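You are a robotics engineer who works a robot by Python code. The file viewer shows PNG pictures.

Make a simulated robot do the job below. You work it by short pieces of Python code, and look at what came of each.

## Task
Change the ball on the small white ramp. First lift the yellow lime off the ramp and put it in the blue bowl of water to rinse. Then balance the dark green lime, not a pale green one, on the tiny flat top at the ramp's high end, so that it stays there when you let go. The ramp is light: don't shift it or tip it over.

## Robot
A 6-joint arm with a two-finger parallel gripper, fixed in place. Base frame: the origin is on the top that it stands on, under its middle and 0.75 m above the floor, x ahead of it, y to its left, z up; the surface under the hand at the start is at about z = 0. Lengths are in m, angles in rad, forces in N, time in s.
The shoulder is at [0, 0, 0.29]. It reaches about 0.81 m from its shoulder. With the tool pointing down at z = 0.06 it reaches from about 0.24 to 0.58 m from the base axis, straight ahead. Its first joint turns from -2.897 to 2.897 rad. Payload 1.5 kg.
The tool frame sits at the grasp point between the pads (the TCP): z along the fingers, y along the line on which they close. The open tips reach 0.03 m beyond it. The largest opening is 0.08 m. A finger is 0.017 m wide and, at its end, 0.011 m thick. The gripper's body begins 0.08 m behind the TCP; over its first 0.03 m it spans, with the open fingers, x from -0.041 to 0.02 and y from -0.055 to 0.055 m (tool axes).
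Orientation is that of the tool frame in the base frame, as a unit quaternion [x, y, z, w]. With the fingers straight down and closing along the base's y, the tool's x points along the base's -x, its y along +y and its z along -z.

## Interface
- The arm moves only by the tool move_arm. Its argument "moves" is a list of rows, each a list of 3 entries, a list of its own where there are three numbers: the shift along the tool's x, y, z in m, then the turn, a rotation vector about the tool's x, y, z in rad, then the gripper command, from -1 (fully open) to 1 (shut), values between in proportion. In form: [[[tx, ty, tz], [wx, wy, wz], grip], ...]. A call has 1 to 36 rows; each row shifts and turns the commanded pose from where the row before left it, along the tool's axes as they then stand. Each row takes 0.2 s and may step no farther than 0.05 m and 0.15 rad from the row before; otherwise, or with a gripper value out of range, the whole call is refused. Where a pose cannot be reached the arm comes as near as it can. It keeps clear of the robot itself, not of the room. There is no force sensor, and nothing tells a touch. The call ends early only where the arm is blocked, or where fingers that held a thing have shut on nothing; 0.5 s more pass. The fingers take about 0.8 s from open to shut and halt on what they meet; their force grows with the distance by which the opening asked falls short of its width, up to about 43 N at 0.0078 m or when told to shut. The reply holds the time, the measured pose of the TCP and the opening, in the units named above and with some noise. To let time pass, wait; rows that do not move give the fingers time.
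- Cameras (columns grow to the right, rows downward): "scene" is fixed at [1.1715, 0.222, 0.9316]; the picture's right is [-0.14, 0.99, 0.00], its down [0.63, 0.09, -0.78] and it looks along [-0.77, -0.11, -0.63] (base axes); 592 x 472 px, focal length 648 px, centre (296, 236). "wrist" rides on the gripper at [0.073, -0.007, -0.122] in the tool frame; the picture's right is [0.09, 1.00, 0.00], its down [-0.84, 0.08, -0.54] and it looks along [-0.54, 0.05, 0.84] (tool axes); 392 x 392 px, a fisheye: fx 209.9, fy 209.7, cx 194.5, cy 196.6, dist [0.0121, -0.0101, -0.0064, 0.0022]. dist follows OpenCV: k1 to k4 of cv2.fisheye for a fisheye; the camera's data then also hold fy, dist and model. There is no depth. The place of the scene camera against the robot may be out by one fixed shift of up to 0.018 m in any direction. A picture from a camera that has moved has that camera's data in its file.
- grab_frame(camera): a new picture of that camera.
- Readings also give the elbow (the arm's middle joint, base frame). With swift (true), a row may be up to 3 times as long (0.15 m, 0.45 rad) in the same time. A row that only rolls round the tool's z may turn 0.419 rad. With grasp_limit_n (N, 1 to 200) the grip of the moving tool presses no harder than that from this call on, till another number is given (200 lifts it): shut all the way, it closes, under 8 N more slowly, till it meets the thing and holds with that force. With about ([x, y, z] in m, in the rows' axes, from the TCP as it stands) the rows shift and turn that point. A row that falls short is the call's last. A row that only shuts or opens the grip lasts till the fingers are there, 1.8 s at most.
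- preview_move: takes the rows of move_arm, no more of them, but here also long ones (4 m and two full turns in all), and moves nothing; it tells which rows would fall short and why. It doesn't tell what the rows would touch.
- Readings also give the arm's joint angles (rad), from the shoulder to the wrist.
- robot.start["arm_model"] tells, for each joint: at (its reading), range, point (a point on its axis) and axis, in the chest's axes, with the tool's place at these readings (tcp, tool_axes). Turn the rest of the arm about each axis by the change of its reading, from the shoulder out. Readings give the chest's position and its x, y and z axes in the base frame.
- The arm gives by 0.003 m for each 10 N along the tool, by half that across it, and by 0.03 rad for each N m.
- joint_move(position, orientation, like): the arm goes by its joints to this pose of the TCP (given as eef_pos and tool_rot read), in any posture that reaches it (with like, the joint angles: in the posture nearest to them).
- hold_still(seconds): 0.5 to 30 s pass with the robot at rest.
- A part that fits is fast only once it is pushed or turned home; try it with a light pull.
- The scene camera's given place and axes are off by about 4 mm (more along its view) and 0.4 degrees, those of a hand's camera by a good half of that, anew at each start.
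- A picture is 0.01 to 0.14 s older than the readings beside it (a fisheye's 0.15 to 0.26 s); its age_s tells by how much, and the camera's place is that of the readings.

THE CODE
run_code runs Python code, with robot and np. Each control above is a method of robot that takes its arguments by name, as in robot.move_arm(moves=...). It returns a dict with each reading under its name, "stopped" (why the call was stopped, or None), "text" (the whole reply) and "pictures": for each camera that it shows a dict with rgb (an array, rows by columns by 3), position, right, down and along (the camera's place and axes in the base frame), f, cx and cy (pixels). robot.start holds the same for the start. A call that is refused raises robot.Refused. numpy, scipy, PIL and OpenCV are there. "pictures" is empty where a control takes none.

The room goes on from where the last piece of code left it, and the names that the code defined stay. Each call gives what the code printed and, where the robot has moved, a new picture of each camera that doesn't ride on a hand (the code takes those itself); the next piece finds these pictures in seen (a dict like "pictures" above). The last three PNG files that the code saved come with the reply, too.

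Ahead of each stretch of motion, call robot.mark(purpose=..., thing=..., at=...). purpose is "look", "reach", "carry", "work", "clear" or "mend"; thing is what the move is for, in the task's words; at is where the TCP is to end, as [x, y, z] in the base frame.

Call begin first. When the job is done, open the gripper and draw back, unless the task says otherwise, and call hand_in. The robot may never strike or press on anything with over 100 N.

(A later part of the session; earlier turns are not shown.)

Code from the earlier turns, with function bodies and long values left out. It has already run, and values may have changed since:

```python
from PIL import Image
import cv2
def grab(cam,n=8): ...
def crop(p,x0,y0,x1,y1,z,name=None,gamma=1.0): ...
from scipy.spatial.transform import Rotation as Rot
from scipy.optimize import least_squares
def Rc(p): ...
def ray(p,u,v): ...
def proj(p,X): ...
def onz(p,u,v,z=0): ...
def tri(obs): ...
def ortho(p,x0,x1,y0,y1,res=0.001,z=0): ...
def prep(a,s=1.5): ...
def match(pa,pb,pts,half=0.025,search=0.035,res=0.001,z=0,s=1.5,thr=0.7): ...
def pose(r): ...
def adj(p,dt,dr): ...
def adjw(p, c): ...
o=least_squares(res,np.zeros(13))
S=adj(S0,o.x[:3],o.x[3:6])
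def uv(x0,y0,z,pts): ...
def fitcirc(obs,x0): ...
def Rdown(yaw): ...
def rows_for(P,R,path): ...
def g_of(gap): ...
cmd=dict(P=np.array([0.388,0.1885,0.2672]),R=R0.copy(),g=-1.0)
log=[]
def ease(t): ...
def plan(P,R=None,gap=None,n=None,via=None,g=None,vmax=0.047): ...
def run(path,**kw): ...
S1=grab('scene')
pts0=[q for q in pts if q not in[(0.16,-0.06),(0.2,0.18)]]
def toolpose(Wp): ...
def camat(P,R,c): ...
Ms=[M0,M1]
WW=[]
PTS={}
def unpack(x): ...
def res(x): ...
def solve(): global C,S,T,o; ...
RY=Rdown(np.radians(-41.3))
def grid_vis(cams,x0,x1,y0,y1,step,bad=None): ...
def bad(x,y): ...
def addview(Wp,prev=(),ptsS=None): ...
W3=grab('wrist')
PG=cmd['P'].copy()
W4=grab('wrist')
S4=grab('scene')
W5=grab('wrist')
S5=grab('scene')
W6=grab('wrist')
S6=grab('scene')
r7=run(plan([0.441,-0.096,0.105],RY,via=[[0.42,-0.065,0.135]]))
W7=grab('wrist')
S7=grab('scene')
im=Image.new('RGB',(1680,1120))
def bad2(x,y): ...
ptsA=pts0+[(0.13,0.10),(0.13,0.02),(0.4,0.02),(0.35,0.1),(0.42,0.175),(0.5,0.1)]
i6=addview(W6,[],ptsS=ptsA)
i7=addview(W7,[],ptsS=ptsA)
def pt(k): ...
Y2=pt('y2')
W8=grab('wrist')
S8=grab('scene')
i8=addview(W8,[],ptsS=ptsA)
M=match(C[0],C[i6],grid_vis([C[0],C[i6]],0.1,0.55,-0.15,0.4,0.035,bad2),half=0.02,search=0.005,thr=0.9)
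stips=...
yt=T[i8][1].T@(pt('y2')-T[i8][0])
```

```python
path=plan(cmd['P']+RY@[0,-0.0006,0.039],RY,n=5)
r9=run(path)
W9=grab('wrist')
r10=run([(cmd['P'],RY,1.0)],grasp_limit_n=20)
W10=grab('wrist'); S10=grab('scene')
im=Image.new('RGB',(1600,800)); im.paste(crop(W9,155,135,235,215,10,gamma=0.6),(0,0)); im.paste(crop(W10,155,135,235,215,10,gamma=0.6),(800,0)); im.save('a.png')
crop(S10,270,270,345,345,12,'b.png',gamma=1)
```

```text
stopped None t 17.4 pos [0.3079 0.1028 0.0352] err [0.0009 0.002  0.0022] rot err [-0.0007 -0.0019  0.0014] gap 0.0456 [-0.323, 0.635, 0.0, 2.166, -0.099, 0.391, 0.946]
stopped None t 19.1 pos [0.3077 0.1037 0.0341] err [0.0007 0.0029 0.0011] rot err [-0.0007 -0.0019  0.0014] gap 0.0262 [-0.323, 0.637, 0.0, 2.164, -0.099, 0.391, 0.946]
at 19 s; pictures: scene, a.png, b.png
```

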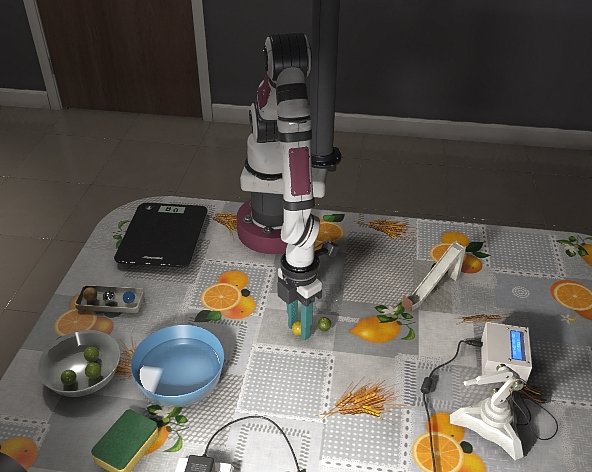

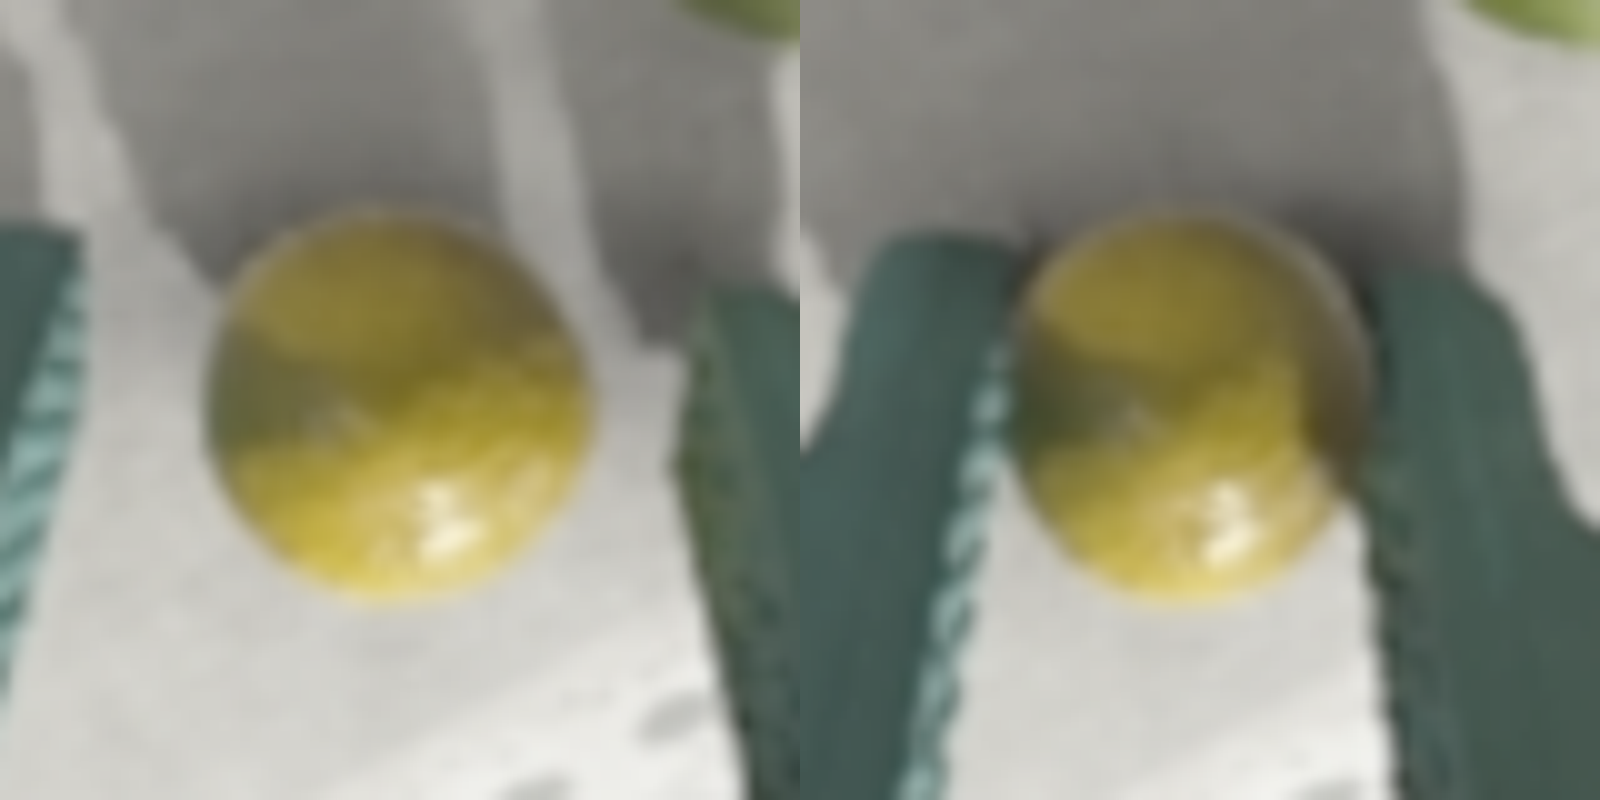

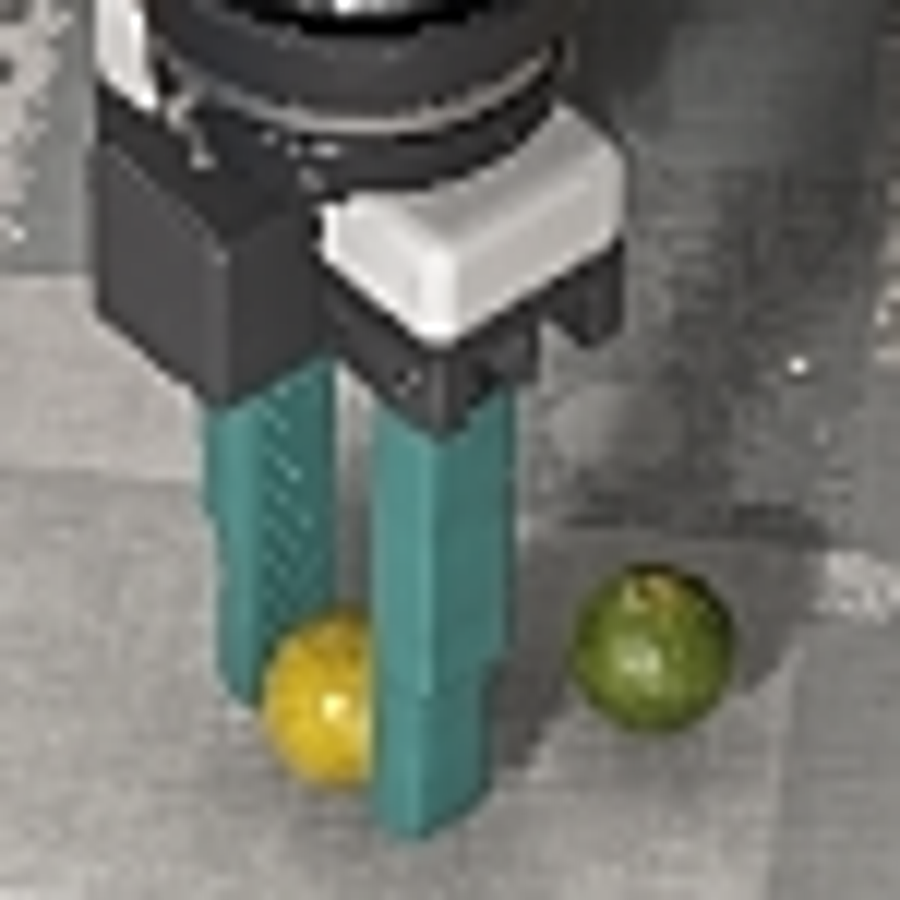

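```python
robot.mark(purpose='carry',thing='yellow lime',at=[0.441,-0.096,0.048])
path=plan([0.441,-0.096,0.095],RY,n=11,via=[cmd['P']+[0,0,0.11],[0.43,-0.08,0.145]])
print(np.array([q[0] for q in path]))
r11=run(path)
W11=grab('wrist'); S11=grab('scene')
crop(W11,0,0,392,392,3,'a.png',gamma=1)
c=camat(*toolpose(W11),o.x[6:12]); u,v=proj(c,[0.456,-0.276,0.014]).astype(int); print(u,v)
crop(W11,u-45,v-45,u+45,v+45,12,'b.png',gamma=0.8)
```

```text
[[ 0.3072  0.1006  0.0389]
 [ 0.309   0.0979  0.056 ]
 [ 0.3164  0.087   0.0798]
 [ 0.3316  0.0647  0.1021]
 [ 0.3524  0.0341  0.1175]
 [ 0.3755  0.0002  0.1252]
 [ 0.398  -0.0329  0.126 ]
 [ 0.4176 -0.0617  0.121 ]
 [ 0.432  -0.0828  0.1113]
 [ 0.4394 -0.0936  0.1002]
 [ 0.441  -0.096   0.095 ]]
stopped None t 21.6 pos [ 0.4411 -0.095   0.0972] err [0.0001 0.001  0.0022] rot err [ 0.0019 -0.0007  0.0014] gap 0.0259 [0.211, 0.744, 0.0, 1.573, -0.255, 0.962, 0.253]
96 230
at 22 s; pictures: scene, a.png, b.png
```

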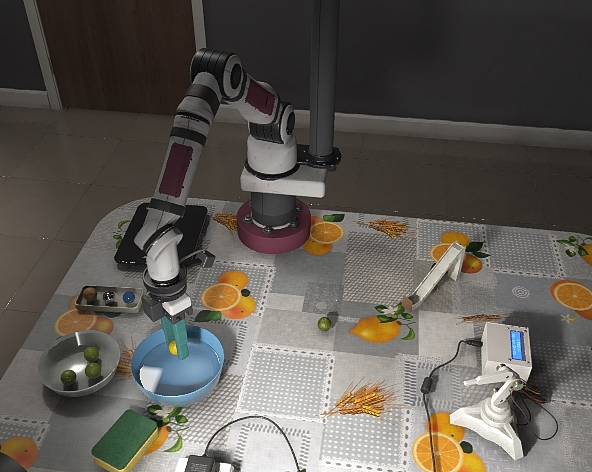

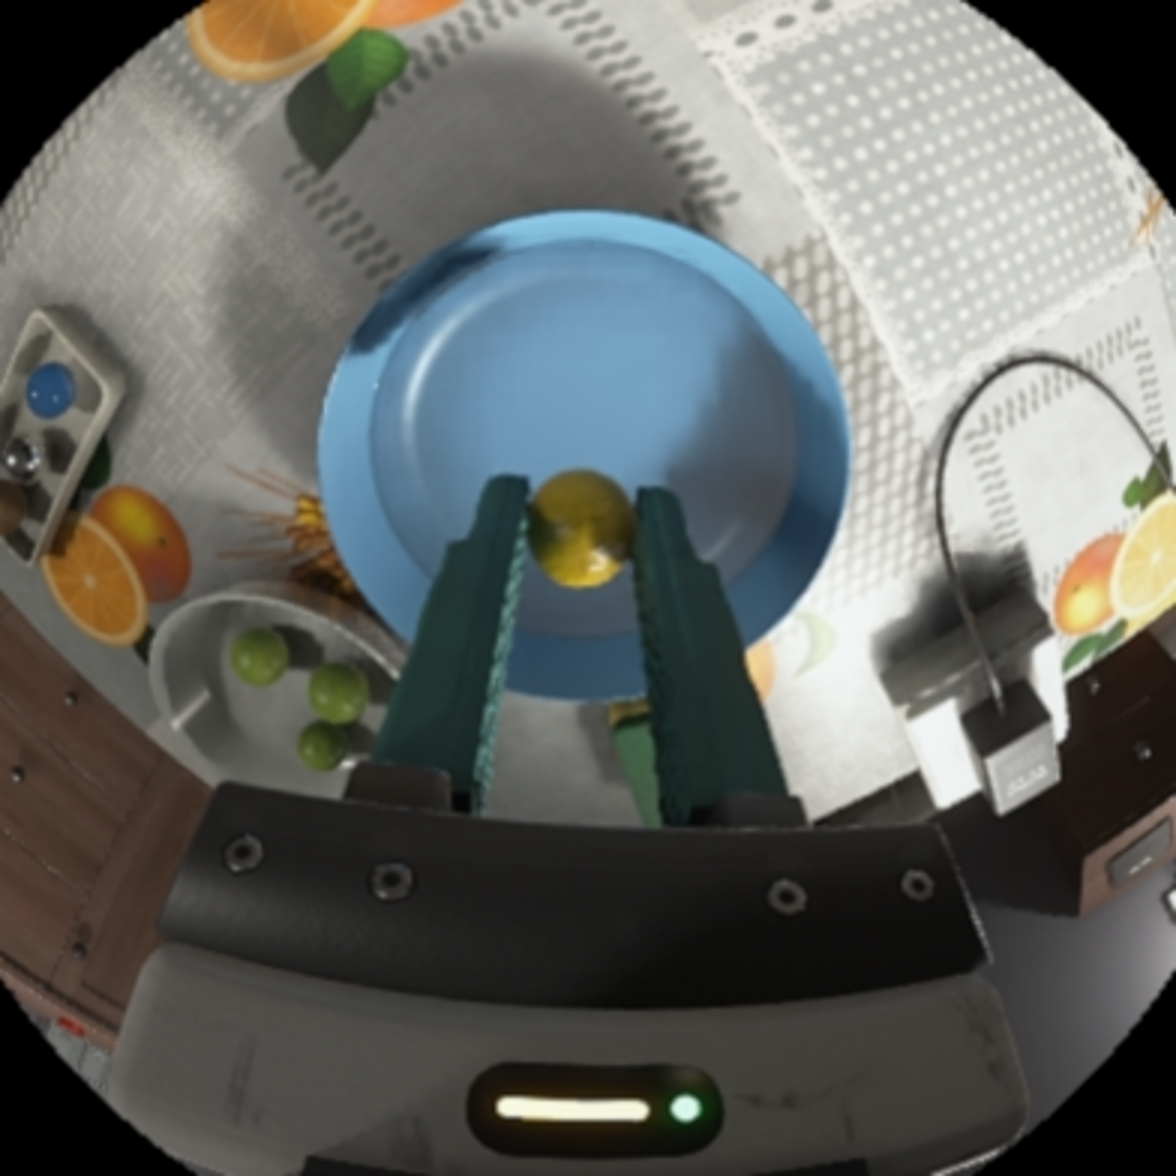

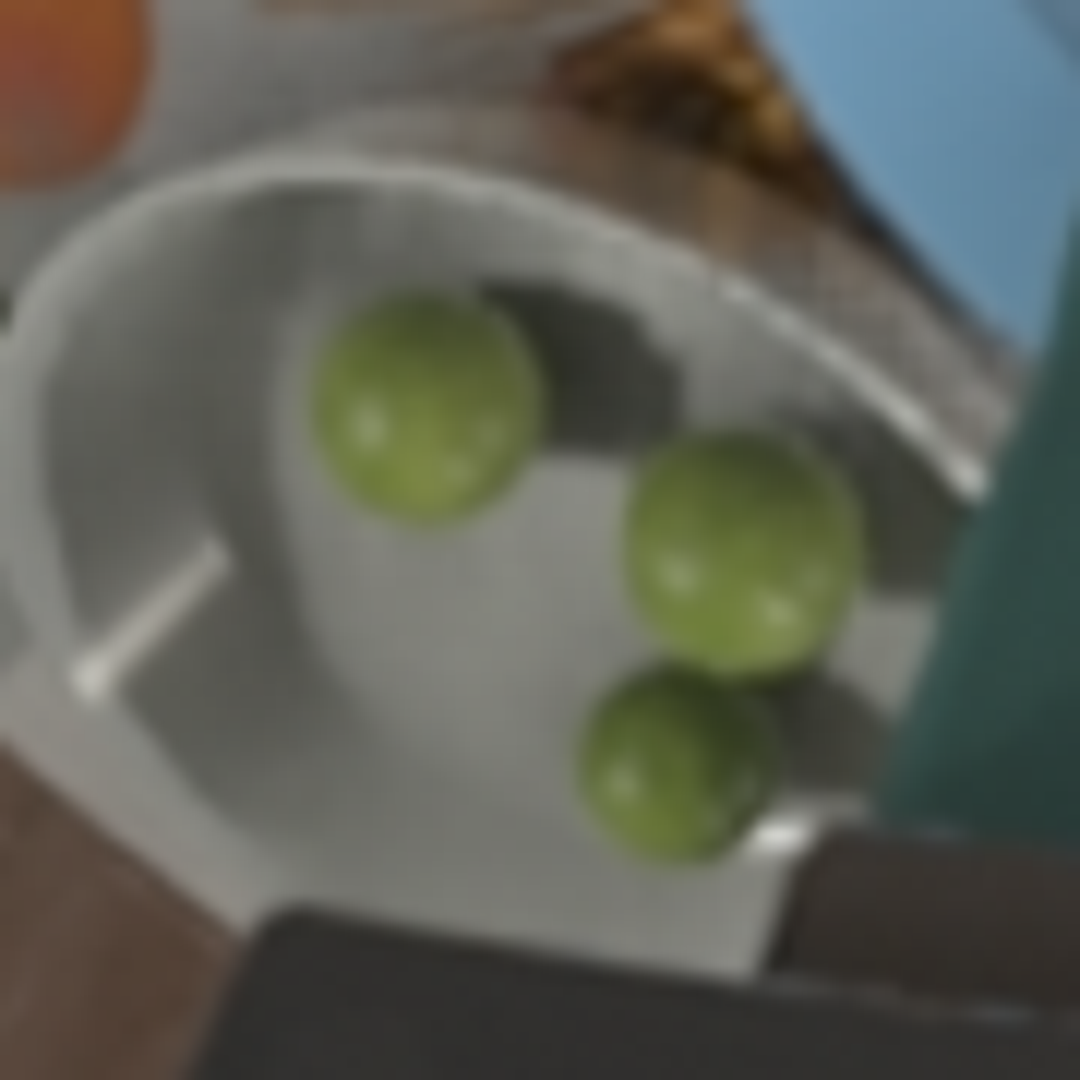

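```python
r12=run(plan([0.441,-0.096,0.047],RY,n=5))
robot.mark(purpose='clear',thing='yellow lime',at=[0.441,-0.096,0.047])
r13=run([(cmd['P'],RY,g_of(0.046))])
W13=grab('wrist'); S13=grab('scene')
def lin(c): c=np.asarray(c)/255; return np.where(c<0.04045,c/12.92,((c+0.055)/1.055)**2.4)
def samp(c,img,X):
    q=proj(c,np.atleast_2d(X)).astype(np.float32); return cv2.remap(img.astype(np.float32),q[None,:,0],q[None,:,1],cv2.INTER_LINEAR)[0]
def ring(X,r,t=0.65): return np.array([np.array(X)+r*np.array([np.sin(t)*np.cos(a),np.sin(t)*np.sin(a),np.cos(t)]) for a in np.linspace(0,6.28,24)])
c11=camat(*toolpose(W11),o.x[6:12])
L=dict(p1=tri([(S,91,353.5),(c11,*uv(51,185,12,[(428,408)])[0])])[0],p2=tri([(S,92.5,370),(c11,*uv(51,185,12,[(742,552)])[0])])[0],d=tri([(S,68,377),(c11,*uv(51,185,12,[(677,765)])[0])])[0])
for k,X in L.items(): print(k,X,lin(np.median(samp(c11,W11['rgb'],ring(X,0.0135)),0)))
print('bowl floor',lin(samp(c11,W11['rgb'],[0.45,-0.29,0.004])),'cloth',lin(samp(c11,W11['rgb'],[[0.36,-0.25,0],[0.35,-0.27,0],[0.55,-0.2,0],[0.37,-0.22,0]])))
G=pt('green')
print('lone',lin(np.median(samp(C[i6],W6['rgb'],ring(G,0.0135)),0)),'cloth',lin(samp(C[i6],W6['rgb'],[[0.29,0.11,0],[0.315,0.15,0]])))
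print('scene cloth near metal',lin(samp(S,S1['rgb'],[[0.48,-0.39,0],[0.43,-0.39,0],[0.36,-0.25,0],[0.51,-0.2,0]])),'near lone',lin(samp(S,S1['rgb'],[[0.29,0.11,0],[0.33,0.15,0]])))
for k,X in dict(L,lone=G).items(): print(k,lin(np.median(samp(S,S1['rgb'],ring(X,0.012,0.6)),0)))
crop(W13,0,0,392,392,3,'a.png',gamma=1)
```

```text
stopped None t 23.0 pos [ 0.4405 -0.0929  0.0489] err [-0.0005  0.0031  0.0019] rot err [ 0.0019 -0.0007  0.0014] gap 0.0259 [0.209, 0.846, 0.0, 1.58, -0.215, 0.829, 0.295]
stopped None t 23.6 pos [ 0.4419 -0.0922  0.0487] err [0.0009 0.0038 0.0017] rot err [-0.0007 -0.0019  0.0014] gap 0.0459 [0.208, 0.848, 0.0, 1.578, -0.216, 0.831, 0.295]
p1 [ 0.4319 -0.2681  0.0183] [0.1253 0.1455 0.0534]
p2 [ 0.468  -0.2507  0.0185] [0.1065 0.1327 0.0351]
d [ 0.4878 -0.2892  0.0166] [0.102  0.123  0.0545]
bowl floor [[0.1185 0.1349 0.0674]] cloth [[0.1698 0.1645 0.1501]
 [0.2454 0.1176 0.0093]
 [0.2016 0.2084 0.188 ]
 [0.313  0.2973 0.2675]]
lone [0.0877 0.109  0.0217] cloth [[0.4833 0.4693 0.42  ]
 [0.4453 0.4323 0.381 ]]
scene cloth near metal [[0.1415 0.131  0.121 ]
 [0.1707 0.1582 0.1481]
 [0.1753 0.1681 0.1608]
 [0.1042 0.1059 0.1022]] near lone [[0.3927 0.3707 0.3427]
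 [0.3967 0.3753 0.347 ]]
p1 [0.0766 0.0933 0.0191]
p2 [0.0746 0.0964 0.0205]
d [0.0511 0.0682 0.0166]
lone [0.1037 0.1118 0.0261]
at 24 s; pictures: scene, a.png
```

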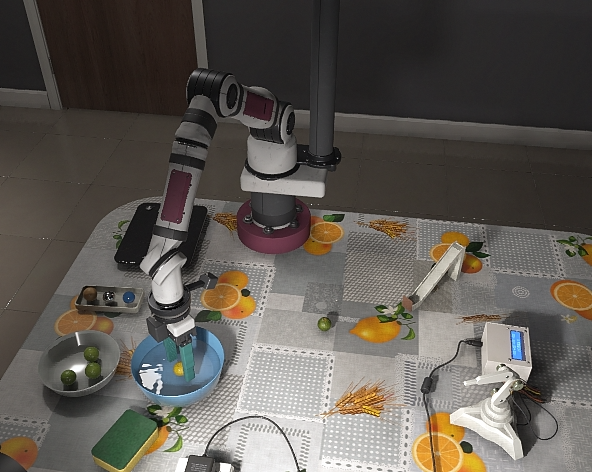

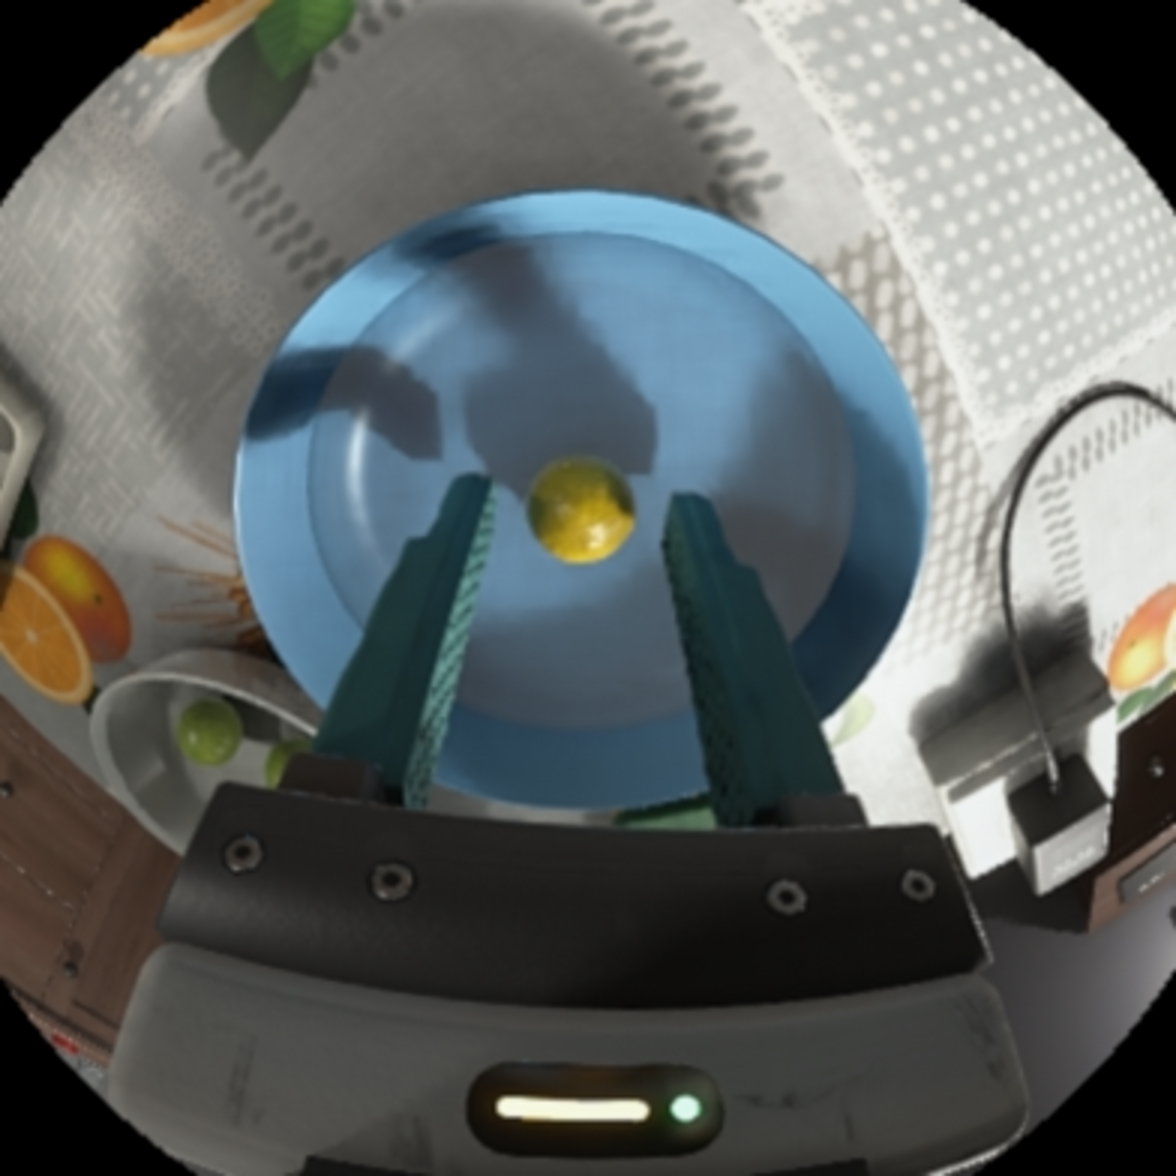

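```python
robot.mark(purpose='reach',thing='dark green lime',at=[float(G[0]),float(G[1]),0.033])
path=plan([G[0]-0.0002,G[1]-0.0005,0.065],RY,n=13,via=[cmd['P']+[0,0,0.15],[G[0],G[1],0.15]])
print(np.array([q[0] for q in path]))
r14=run(path)
W14=grab('wrist'); S14=grab('scene')
print(toolpose(W14)[0],Rot.from_matrix(toolpose(W14)[1]@RY.T).as_rotvec())
crop(W14,135,90,255,210,10,'a.png',gamma=0.8)
crop(S14,290,270,365,345,12,'b.png',gamma=1)
```

```text
[[ 0.4409 -0.0959  0.0524]
 [ 0.4399 -0.0942  0.0682]
 [ 0.4352 -0.0866  0.0921]
 [ 0.4235 -0.0679  0.1172]
 [ 0.4049 -0.0379  0.1353]
 [ 0.3823 -0.0016  0.1437]
 [ 0.3585  0.0366  0.1432]
 [ 0.3358  0.073   0.1356]
 [ 0.3159  0.1048  0.1222]
 [ 0.3008  0.129   0.1045]
 [ 0.2919  0.1432  0.0854]
 [ 0.2891  0.1476  0.0704]
 [ 0.2888  0.1479  0.065 ]]
stopped None t 26.5 pos [0.2882 0.1497 0.0676] err [-0.0006  0.0018  0.0026] rot err [-0.0026 -0.0012 -0.0005] gap 0.0459 [-0.48, 0.536, 0.0, 2.168, -0.133, 0.508, 1.075]
[0.2885 0.1486 0.0677] [-0.0024  0.0004 -0.0011]
at 27 s; pictures: scene, a.png, b.png
```

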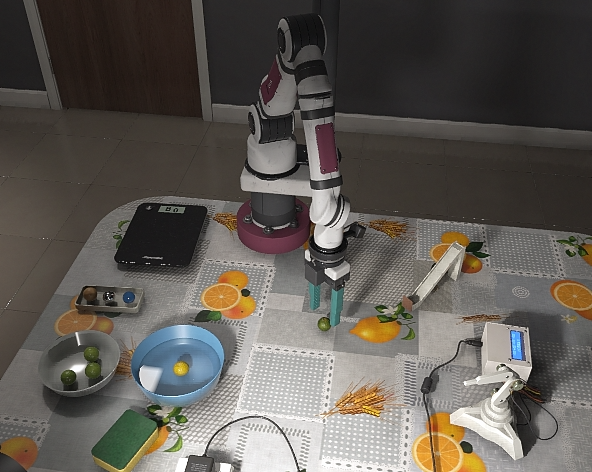

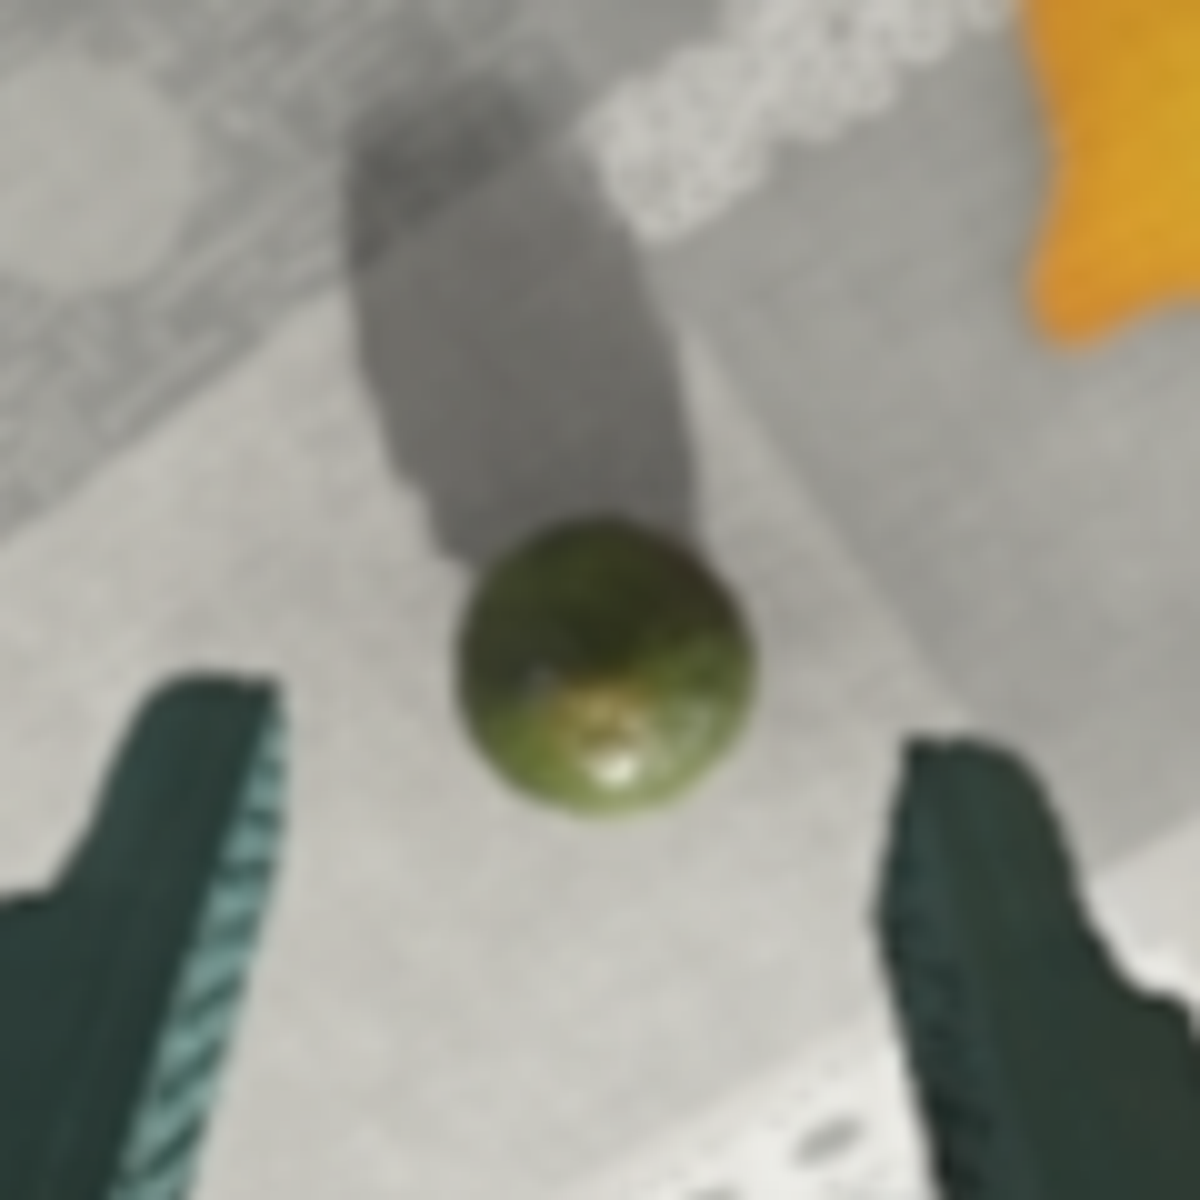

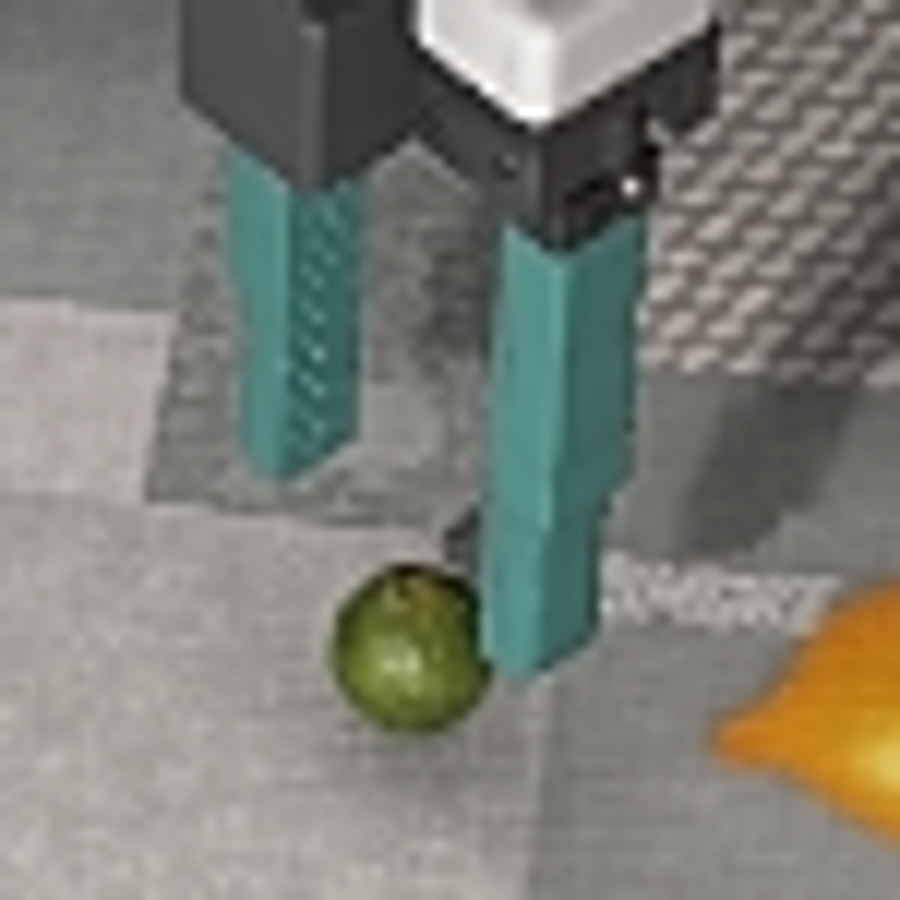

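```python
i14=addview(W14,[],ptsS=ptsA); print(len(Ms[i14]))
c=camat(*toolpose(W14),o.x[6:12]); c['rgb']=W14['rgb']
for j in (i6,i8):
    M=match(C[j],c,grid_vis([C[j],c],0.1,0.55,-0.15,0.4,0.035,bad2),half=0.02,search=0.005,thr=0.9); WW.append((j,i14,M)); print(len(M))
PTS['green'].append((i14,*uv(135,90,10,[(606,667)])[0]))
stips+=[(i14,[-0.0077,-0.0245,0.03],uv(290,270,12,[(283,487)])[0]),(i14,[0.0077,-0.0245,0.03],uv(290,270,12,[(360,437)])[0]),(i14,[-0.0077,0.0245,0.03],uv(290,270,12,[(480,650)])[0])]
i3=addview(W3,[1,2]); i5=addview(W5,[1,2])
PTS['yellow'].append((i3,*uv(135,120,10,[(584,520)])[0]))
s5=lambda a,b:('S',*uv(430,200,14,[(a,b)])[0]); w5=lambda a,b:(i5,*uv(150,95,12,[(a,b)])[0])
solve()
def T3(*L): return tri([(S if a=='S' else C[a],u,v) for a,u,v in L])
Y=pt('yellow')
for k,q in dict(backL=T3(s5(367,575),w5(392,366)),backR=T3(s5(503,650),w5(692,392)),edgeL=T3(s5(310,648),w5(402,515)),edgeR=T3(s5(412,706),w5(655,538))).items(): print(k,q,RY.T@(q[0]-Y))
print('true-cmd',T[2][0]-log[1][0],T[i3][0]-log[2][0],T[i5][0]-log[4][0],T[i8][0]-log[7][0],T[i14][0]-cmd['P'])
print('yellow in tool at W3',T[i3][1].T@(Y-T[i3][0]))
print('green in tool',T[i14][1].T@(pt('green')-T[i14][0]),'diam',30.2/209.9*np.linalg.norm(pt('green')-C[i14]['position']))
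```

```text
9
43
30
1 7 49
2 7 53
1 8 46
2 8 43
cost 264.72230219799894 1206 
scene [-0.0114 -0.0052  0.0133  0.0034  0.0005 -0.0006] 
mount [-0.0014  0.001   0.002   0.0016 -0.0054 -0.0053] 
misc [-0.0004 -0.0008  0.0013 -0.0008] 
 [[ 0.0001  0.001   0.0005 -0.0027  0.0008 -0.0015]
 [ 0.0007 -0.0001  0.0015 -0.0007 -0.0031  0.0016]
 [ 0.0002 -0.0004 -0.0005 -0.0006  0.0008 -0.0001]
 [-0.0015  0.0033 -0.0005  0.0035  0.0025 -0.0002]
 [-0.0001 -0.0002 -0.0002  0.0008 -0.0009  0.0015]
 [ 0.0005 -0.0007 -0.0008 -0.0023 -0.0008 -0.0012]
 [ 0.0003 -0.0012  0.0013 -0.0017 -0.0004 -0.0005]
 [-0.0012 -0.0007  0.0008  0.0011 -0.001  -0.0005]
 [ 0.0005  0.0012 -0.0024  0.0009 -0.0002  0.0012]]
yellow (array([0.1018, 0.4027, 0.1011]), [array([0.06, 0.04]), array([ 0.25, -0.31]), array([-0.17,  0.23]), array([-0.33,  0.25])])
green (array([0.289 , 0.1486, 0.0142]), [array([0.02, 0.02]), array([ 0.21, -0.02]), array([-0.  ,  0.05]), array([ 0.01, -0.03]), array([-0.2 ,  0.19]), array([-0.14,  0.08])])
y2 (array([0.3072, 0.1018, 0.0147]), [array([0.04, 0.03]), array([ 0.03, -0.03]), array([-0.12,  0.07])])
backL (array([0.0864, 0.3988, 0.0888]), [array([0.22, 0.08]), array([-0.44,  0.17])]) [ 0.009  -0.0131  0.0123]
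backR (array([0.1024, 0.4176, 0.09  ]), [array([0.26, 0.07]), array([-0.5,  0.2])]) [0.0094 0.0116 0.0111]
edgeL (array([0.0984, 0.3906, 0.0838]), [array([0.15, 0.06]), array([-0.29,  0.11])]) [-0.0054 -0.0113  0.0174]
edgeR (array([0.1121, 0.4059, 0.0855]), [array([0.86, 0.26]), array([-1.6 ,  0.64])]) [-0.0056  0.0093  0.0157]
true-cmd [-0.0001  0.0001 -0.0024] [ 0.0002  0.0005 -0.0001] [-0.0009  0.0017 -0.0019] [0.0002 0.0011 0.0001] [-0.0001 -0.0005  0.004 ]
yellow in tool at W3 [-0.0001 -0.0006  0.0248]
green in tool [0.0008 0.0012 0.0548] diam 0.027158996121449345
at 27 s; pictures: none, as the robot has not moved
```

```python
def localize(Wp,refs,region,badf):
    P,R=toolpose(Wp); c=camat(P,R,o.x[6:12]); c['rgb']=Wp['rgb']; X=[];U=[]
    for j in refs:
        for m in match(C[j],c,grid_vis([C[j],c],*region,0.035,badf),half=0.02,search=0.006,thr=0.9):
            X.append(onz(C[j],*m[5],o.x[12])); U.append(m[6])
    X=np.array(X);U=np.array(U)
    f=lambda e:(P+e[:3],Rot.from_rotvec(e[3:]).as_matrix()@R)
    s=least_squares(lambda e:(proj(camat(*f(e),o.x[6:12]),X)-U).ravel(),np.zeros(6),loss='soft_l1',f_scale=0.15,x_scale=0.001)
    Pt,Rt=f(s.x); c=camat(Pt,Rt,o.x[6:12]); c['rgb']=Wp['rgb']
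    print('n',len(X),'res',np.median(abs(s.fun)).round(3),'corr',s.x,'P',Pt,'rot',Rot.from_matrix(Rt@RY.T).as_rotvec())
    return Pt,Rt,c
regA=(0.1,0.55,-0.15,0.4); regR=(-0.06,0.3,0.1,0.75)
L9=localize(W9,[i8,i14],regA,bad2); L10=localize(W10,[i8,i14],regA,bad2); print(log[8][0])
L4=localize(W4,[2,i3],regR,bad); print(PG)
def rect(c,z,half=0.02,res=0.00005):
    a=np.arange(-half,half,res); A,B=np.meshgrid(-a,a,indexing='ij')
    P=Y+A[...,None]*RY[:,0]+B[...,None]*RY[:,1]; P[...,2]=z
    q=proj(c,P).astype(np.float32); im=np.clip(cv2.remap(c['rgb'].astype(np.float32),q[...,0],q[...,1],cv2.INTER_CUBIC),0,255).astype(np.uint8)
    for k in range(-15,16,5):
        for l in range(-15,16,5): cv2.circle(im,(int((half+k*.001)/res),int((half+l*.001)/res)),4 if k==l==0 else 2,(255,0,0),-1)
    return im
Sx=dict(S); Sx['rgb']=np.mean([q['rgb'] for q in (S6,S7,S8,S10,S11,S13,S14)],0)
Image.fromarray(np.hstack([rect(C[i5],0.086),rect(Sx,0.086)])).save('a.png')
Image.fromarray(Sx['rgb'][236:258,446:470].astype(np.uint8)).resize((960,880),Image.NEAREST).save('b.png')
```

```text
n 38 res 0.069 corr [ 0.0006 -0.0013 -0.0005 -0.0026  0.0015 -0.0001] P [0.3067 0.1011 0.0331] rot [-0.0011 -0.0003 -0.0008]
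n 42 res 0.088 corr [-0.0009 -0.0006 -0.0019 -0.001   0.0005 -0.001 ] P [0.3074 0.1016 0.0324] rot [-0.0015 -0.0005 -0.0015]
[0.307  0.1008 0.033 ]
n 141 res 0.044 corr [-0.0011 -0.0006 -0.0009  0.0013 -0.0013 -0.0001] P [0.1022 0.4032 0.124 ] rot [ 0.0005 -0.0007 -0.0022]
[0.1019 0.4026 0.126 ]
at 27 s; pictures: a.png, b.png
```

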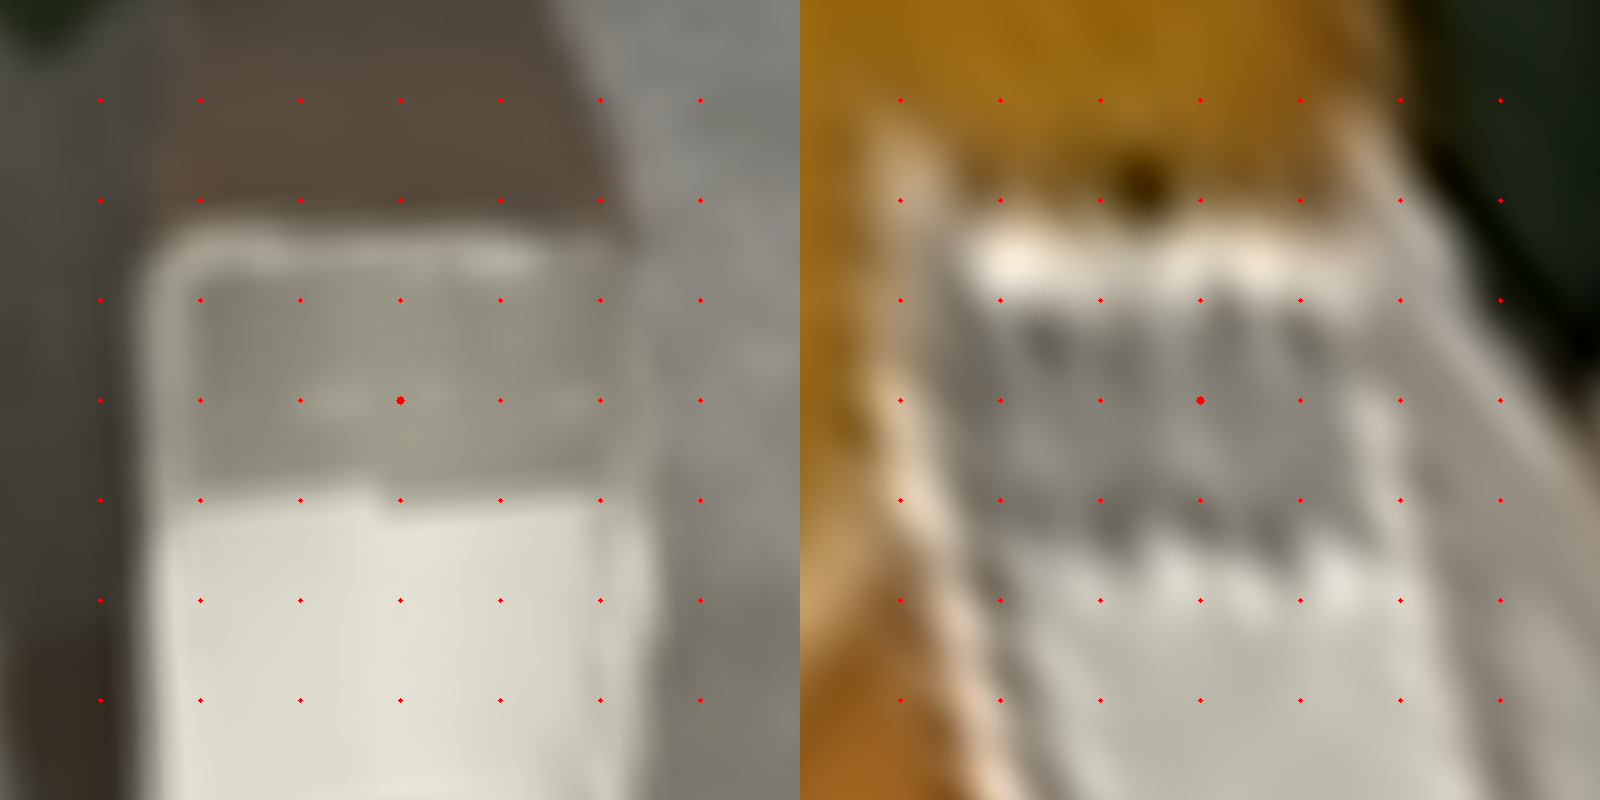

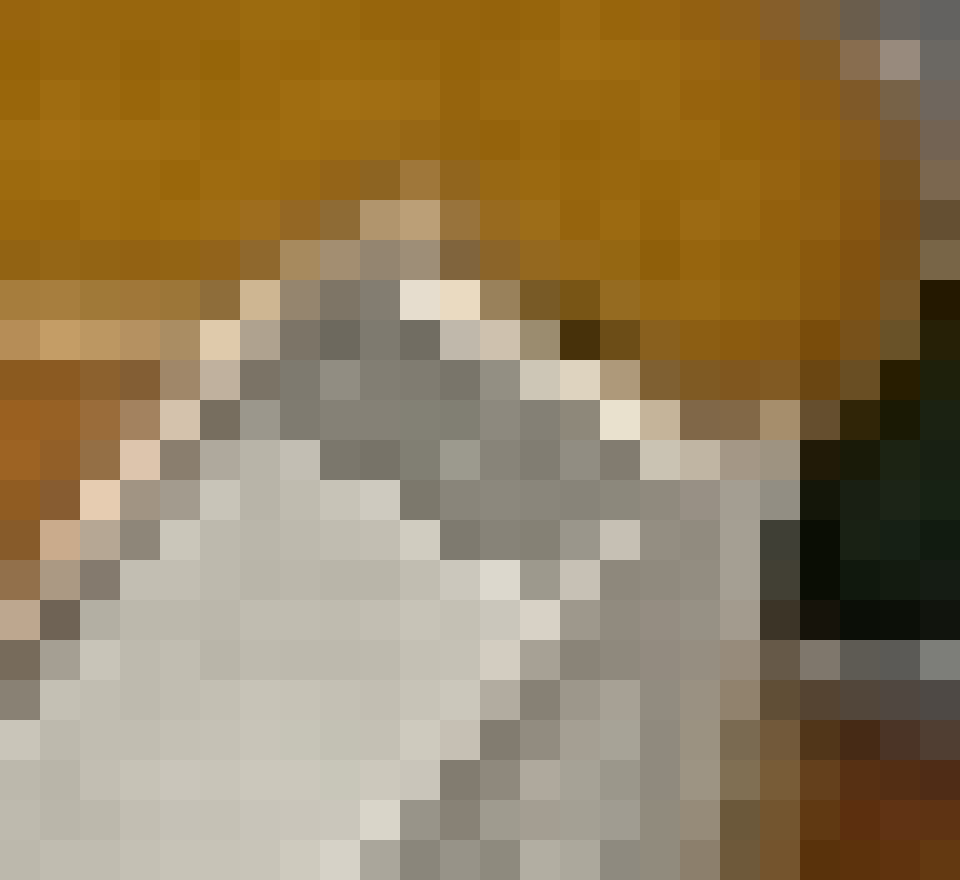

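```python
r15=run(plan([0.2889,0.1484,0.0345],RY,n=5))
W15=grab('wrist')
L15=localize(W15,[i8,i14],regA,bad2); G=pt('green'); gt=L15[1].T@(G-L15[0]); print('green in tool',gt)
if abs(gt[0])<0.002 and abs(gt[1])<0.002 and 0.017<gt[2]<0.0235:
    r16=run([(cmd['P'],RY,1.0)],grasp_limit_n=20)
    W16=grab('wrist'); S16=grab('scene'); L16=localize(W16,[i8,i14],regA,bad2); print(L16[1].T@(G-L16[0]))
    im=Image.new('RGB',(1600,800)); im.paste(crop(W15,155,135,235,215,10,gamma=0.6),(0,0)); im.paste(crop(W16,155,135,235,215,10,gamma=0.6),(800,0)); im.save('a.png')
    crop(S16,290,270,365,345,12,'b.png',gamma=1)
```

```text
stopped None t 27.8 pos [0.2899 0.1491 0.0364] err [0.001  0.0007 0.0019] rot err [-0.0007 -0.0019 -0.0005] gap 0.0459 [-0.476, 0.634, 0.0, 2.157, -0.103, 0.405, 1.096]
n 46 res 0.09 corr [-0.0003 -0.0011  0.001  -0.0012  0.0022 -0.0011] P [0.2891 0.1481 0.0373] rot [-0.0009  0.0021 -0.0015]
green in tool [0.0004 0.0004 0.0231]
stopped None t 29.9 pos [0.2899 0.1491 0.0367] err [0.001  0.0007 0.0022] rot err [-0.0014 -0.0037 -0.0005] gap 0.0246 [-0.476, 0.632, 0.0, 2.159, -0.103, 0.405, 1.096]
n 47 res 0.072 corr [-0.0003 -0.0011 -0.0014  0.0001  0.0008 -0.0001] P [0.2891 0.1481 0.0352] rot [ 0.0007  0.0001 -0.0006]
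[0.0005 0.0003 0.0211]
at 30 s; pictures: scene, a.png, b.png
```

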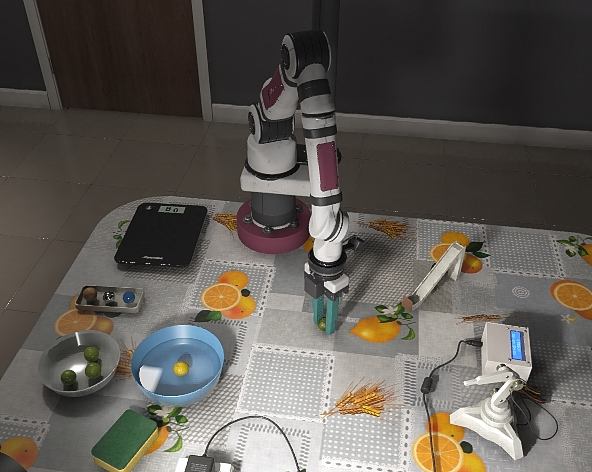

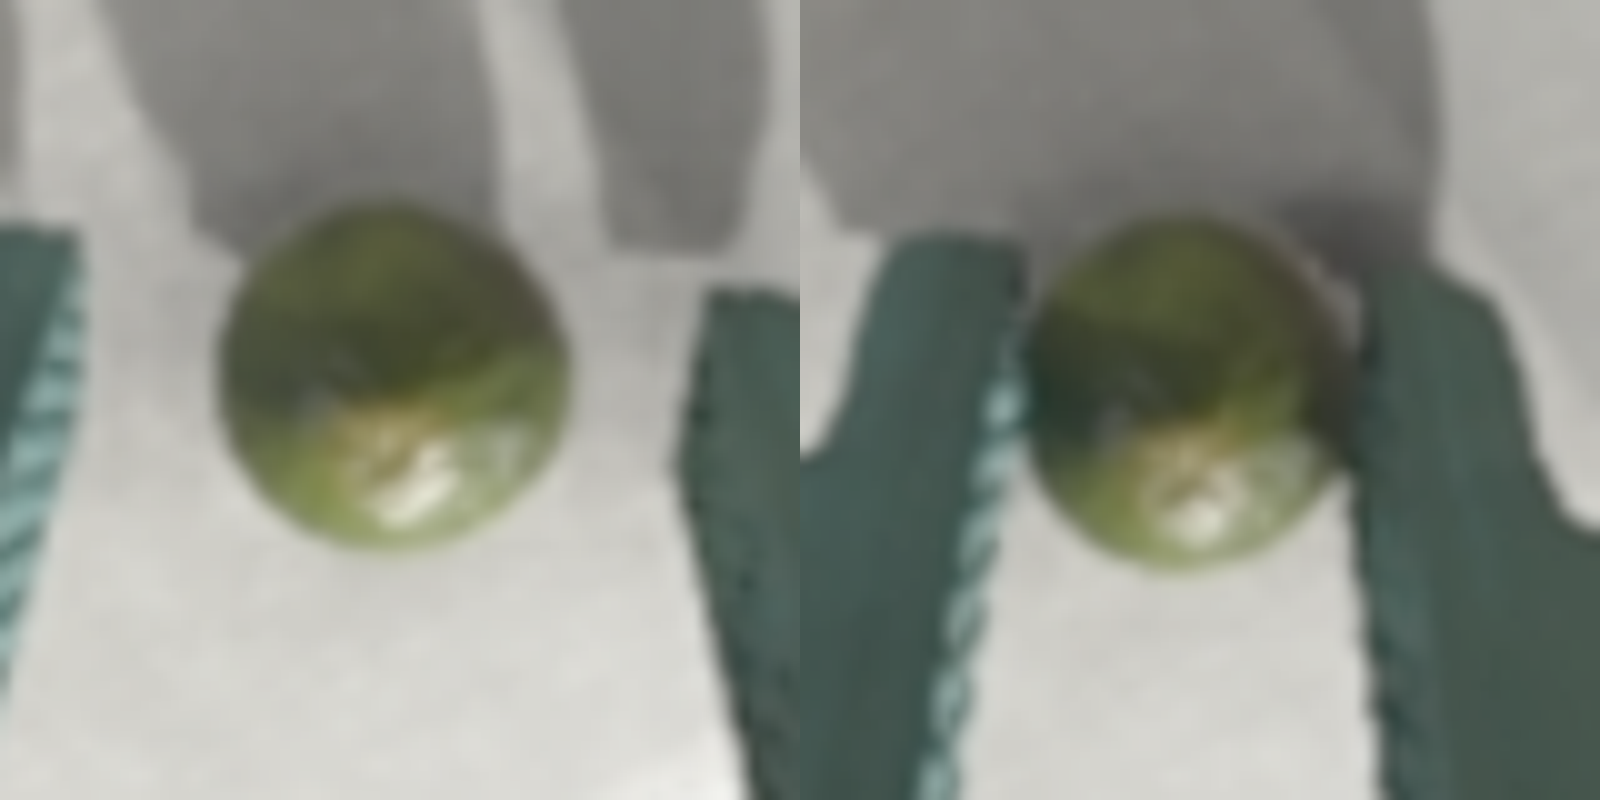

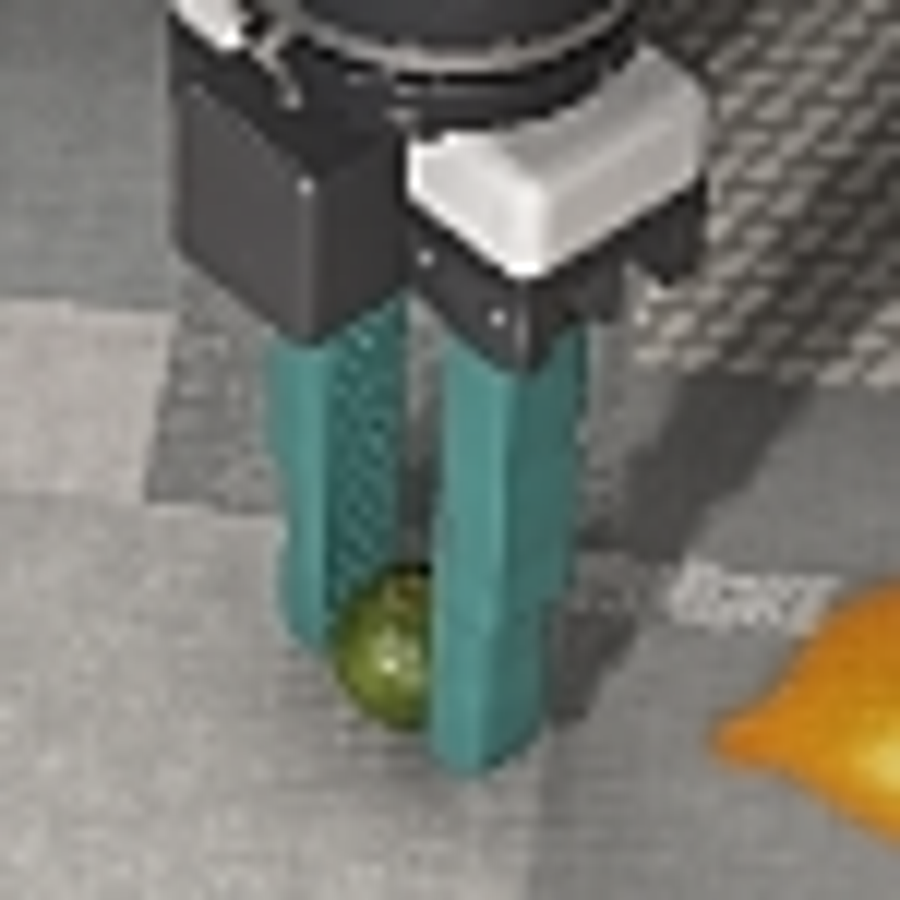

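```python
robot.mark(purpose='carry',thing='dark green lime',at=[0.102,0.402,0.122])
H=np.array([0.1020,0.4020,0.136])
path=plan(H,RY,n=15,via=[cmd['P']+[0,0,0.14],H+[0,0,0.075]])
path+=[path[-1]]*2
print(np.array([q[0] for q in path]))
r17=run(path)
W17=grab('wrist'); S17=grab('scene')
L17=localize(W17,[2,i3],regR,bad); print('true-cmd',L17[0]-cmd['P'])
crop(W17,135,120,255,240,10,'a.png',gamma=0.6)
crop(S17,430,190,500,290,12,'b.png',gamma=0.8)
```

```text
[[0.2888 0.1485 0.0388]
 [0.2879 0.1497 0.0515]
 [0.2843 0.1547 0.0712]
 [0.2756 0.1664 0.0947]
 [0.2614 0.1858 0.1178]
 [0.2424 0.2115 0.138 ]
 [0.2204 0.2414 0.154 ]
 [0.1968 0.2734 0.1654]
 [0.1731 0.3055 0.1721]
 [0.1507 0.3359 0.1741]
 [0.131  0.3627 0.1714]
 [0.1152 0.3841 0.1638]
 [0.1054 0.3974 0.1518]
 [0.1022 0.4017 0.1403]
 [0.102  0.402  0.136 ]
 [0.102  0.402  0.136 ]
 [0.102  0.402  0.136 ]]
stopped None t 33.4 pos [0.1036 0.4033 0.1372] err [0.0016 0.0013 0.0012] rot err [ 0.0012 -0.0026 -0.0005] gap 0.0246 [-1.321, 0.571, 0.0, 1.73, -0.264, 0.981, 1.782]
n 145 res 0.047 corr [-0.0006  0.0001 -0.0013 -0.0011 -0.0007  0.001 ] P [0.1022 0.4023 0.1355] rot [ 0.     -0.001  -0.0013]
true-cmd [ 0.0002  0.0003 -0.0005]
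at 33 s; pictures: scene, a.png, b.png
```

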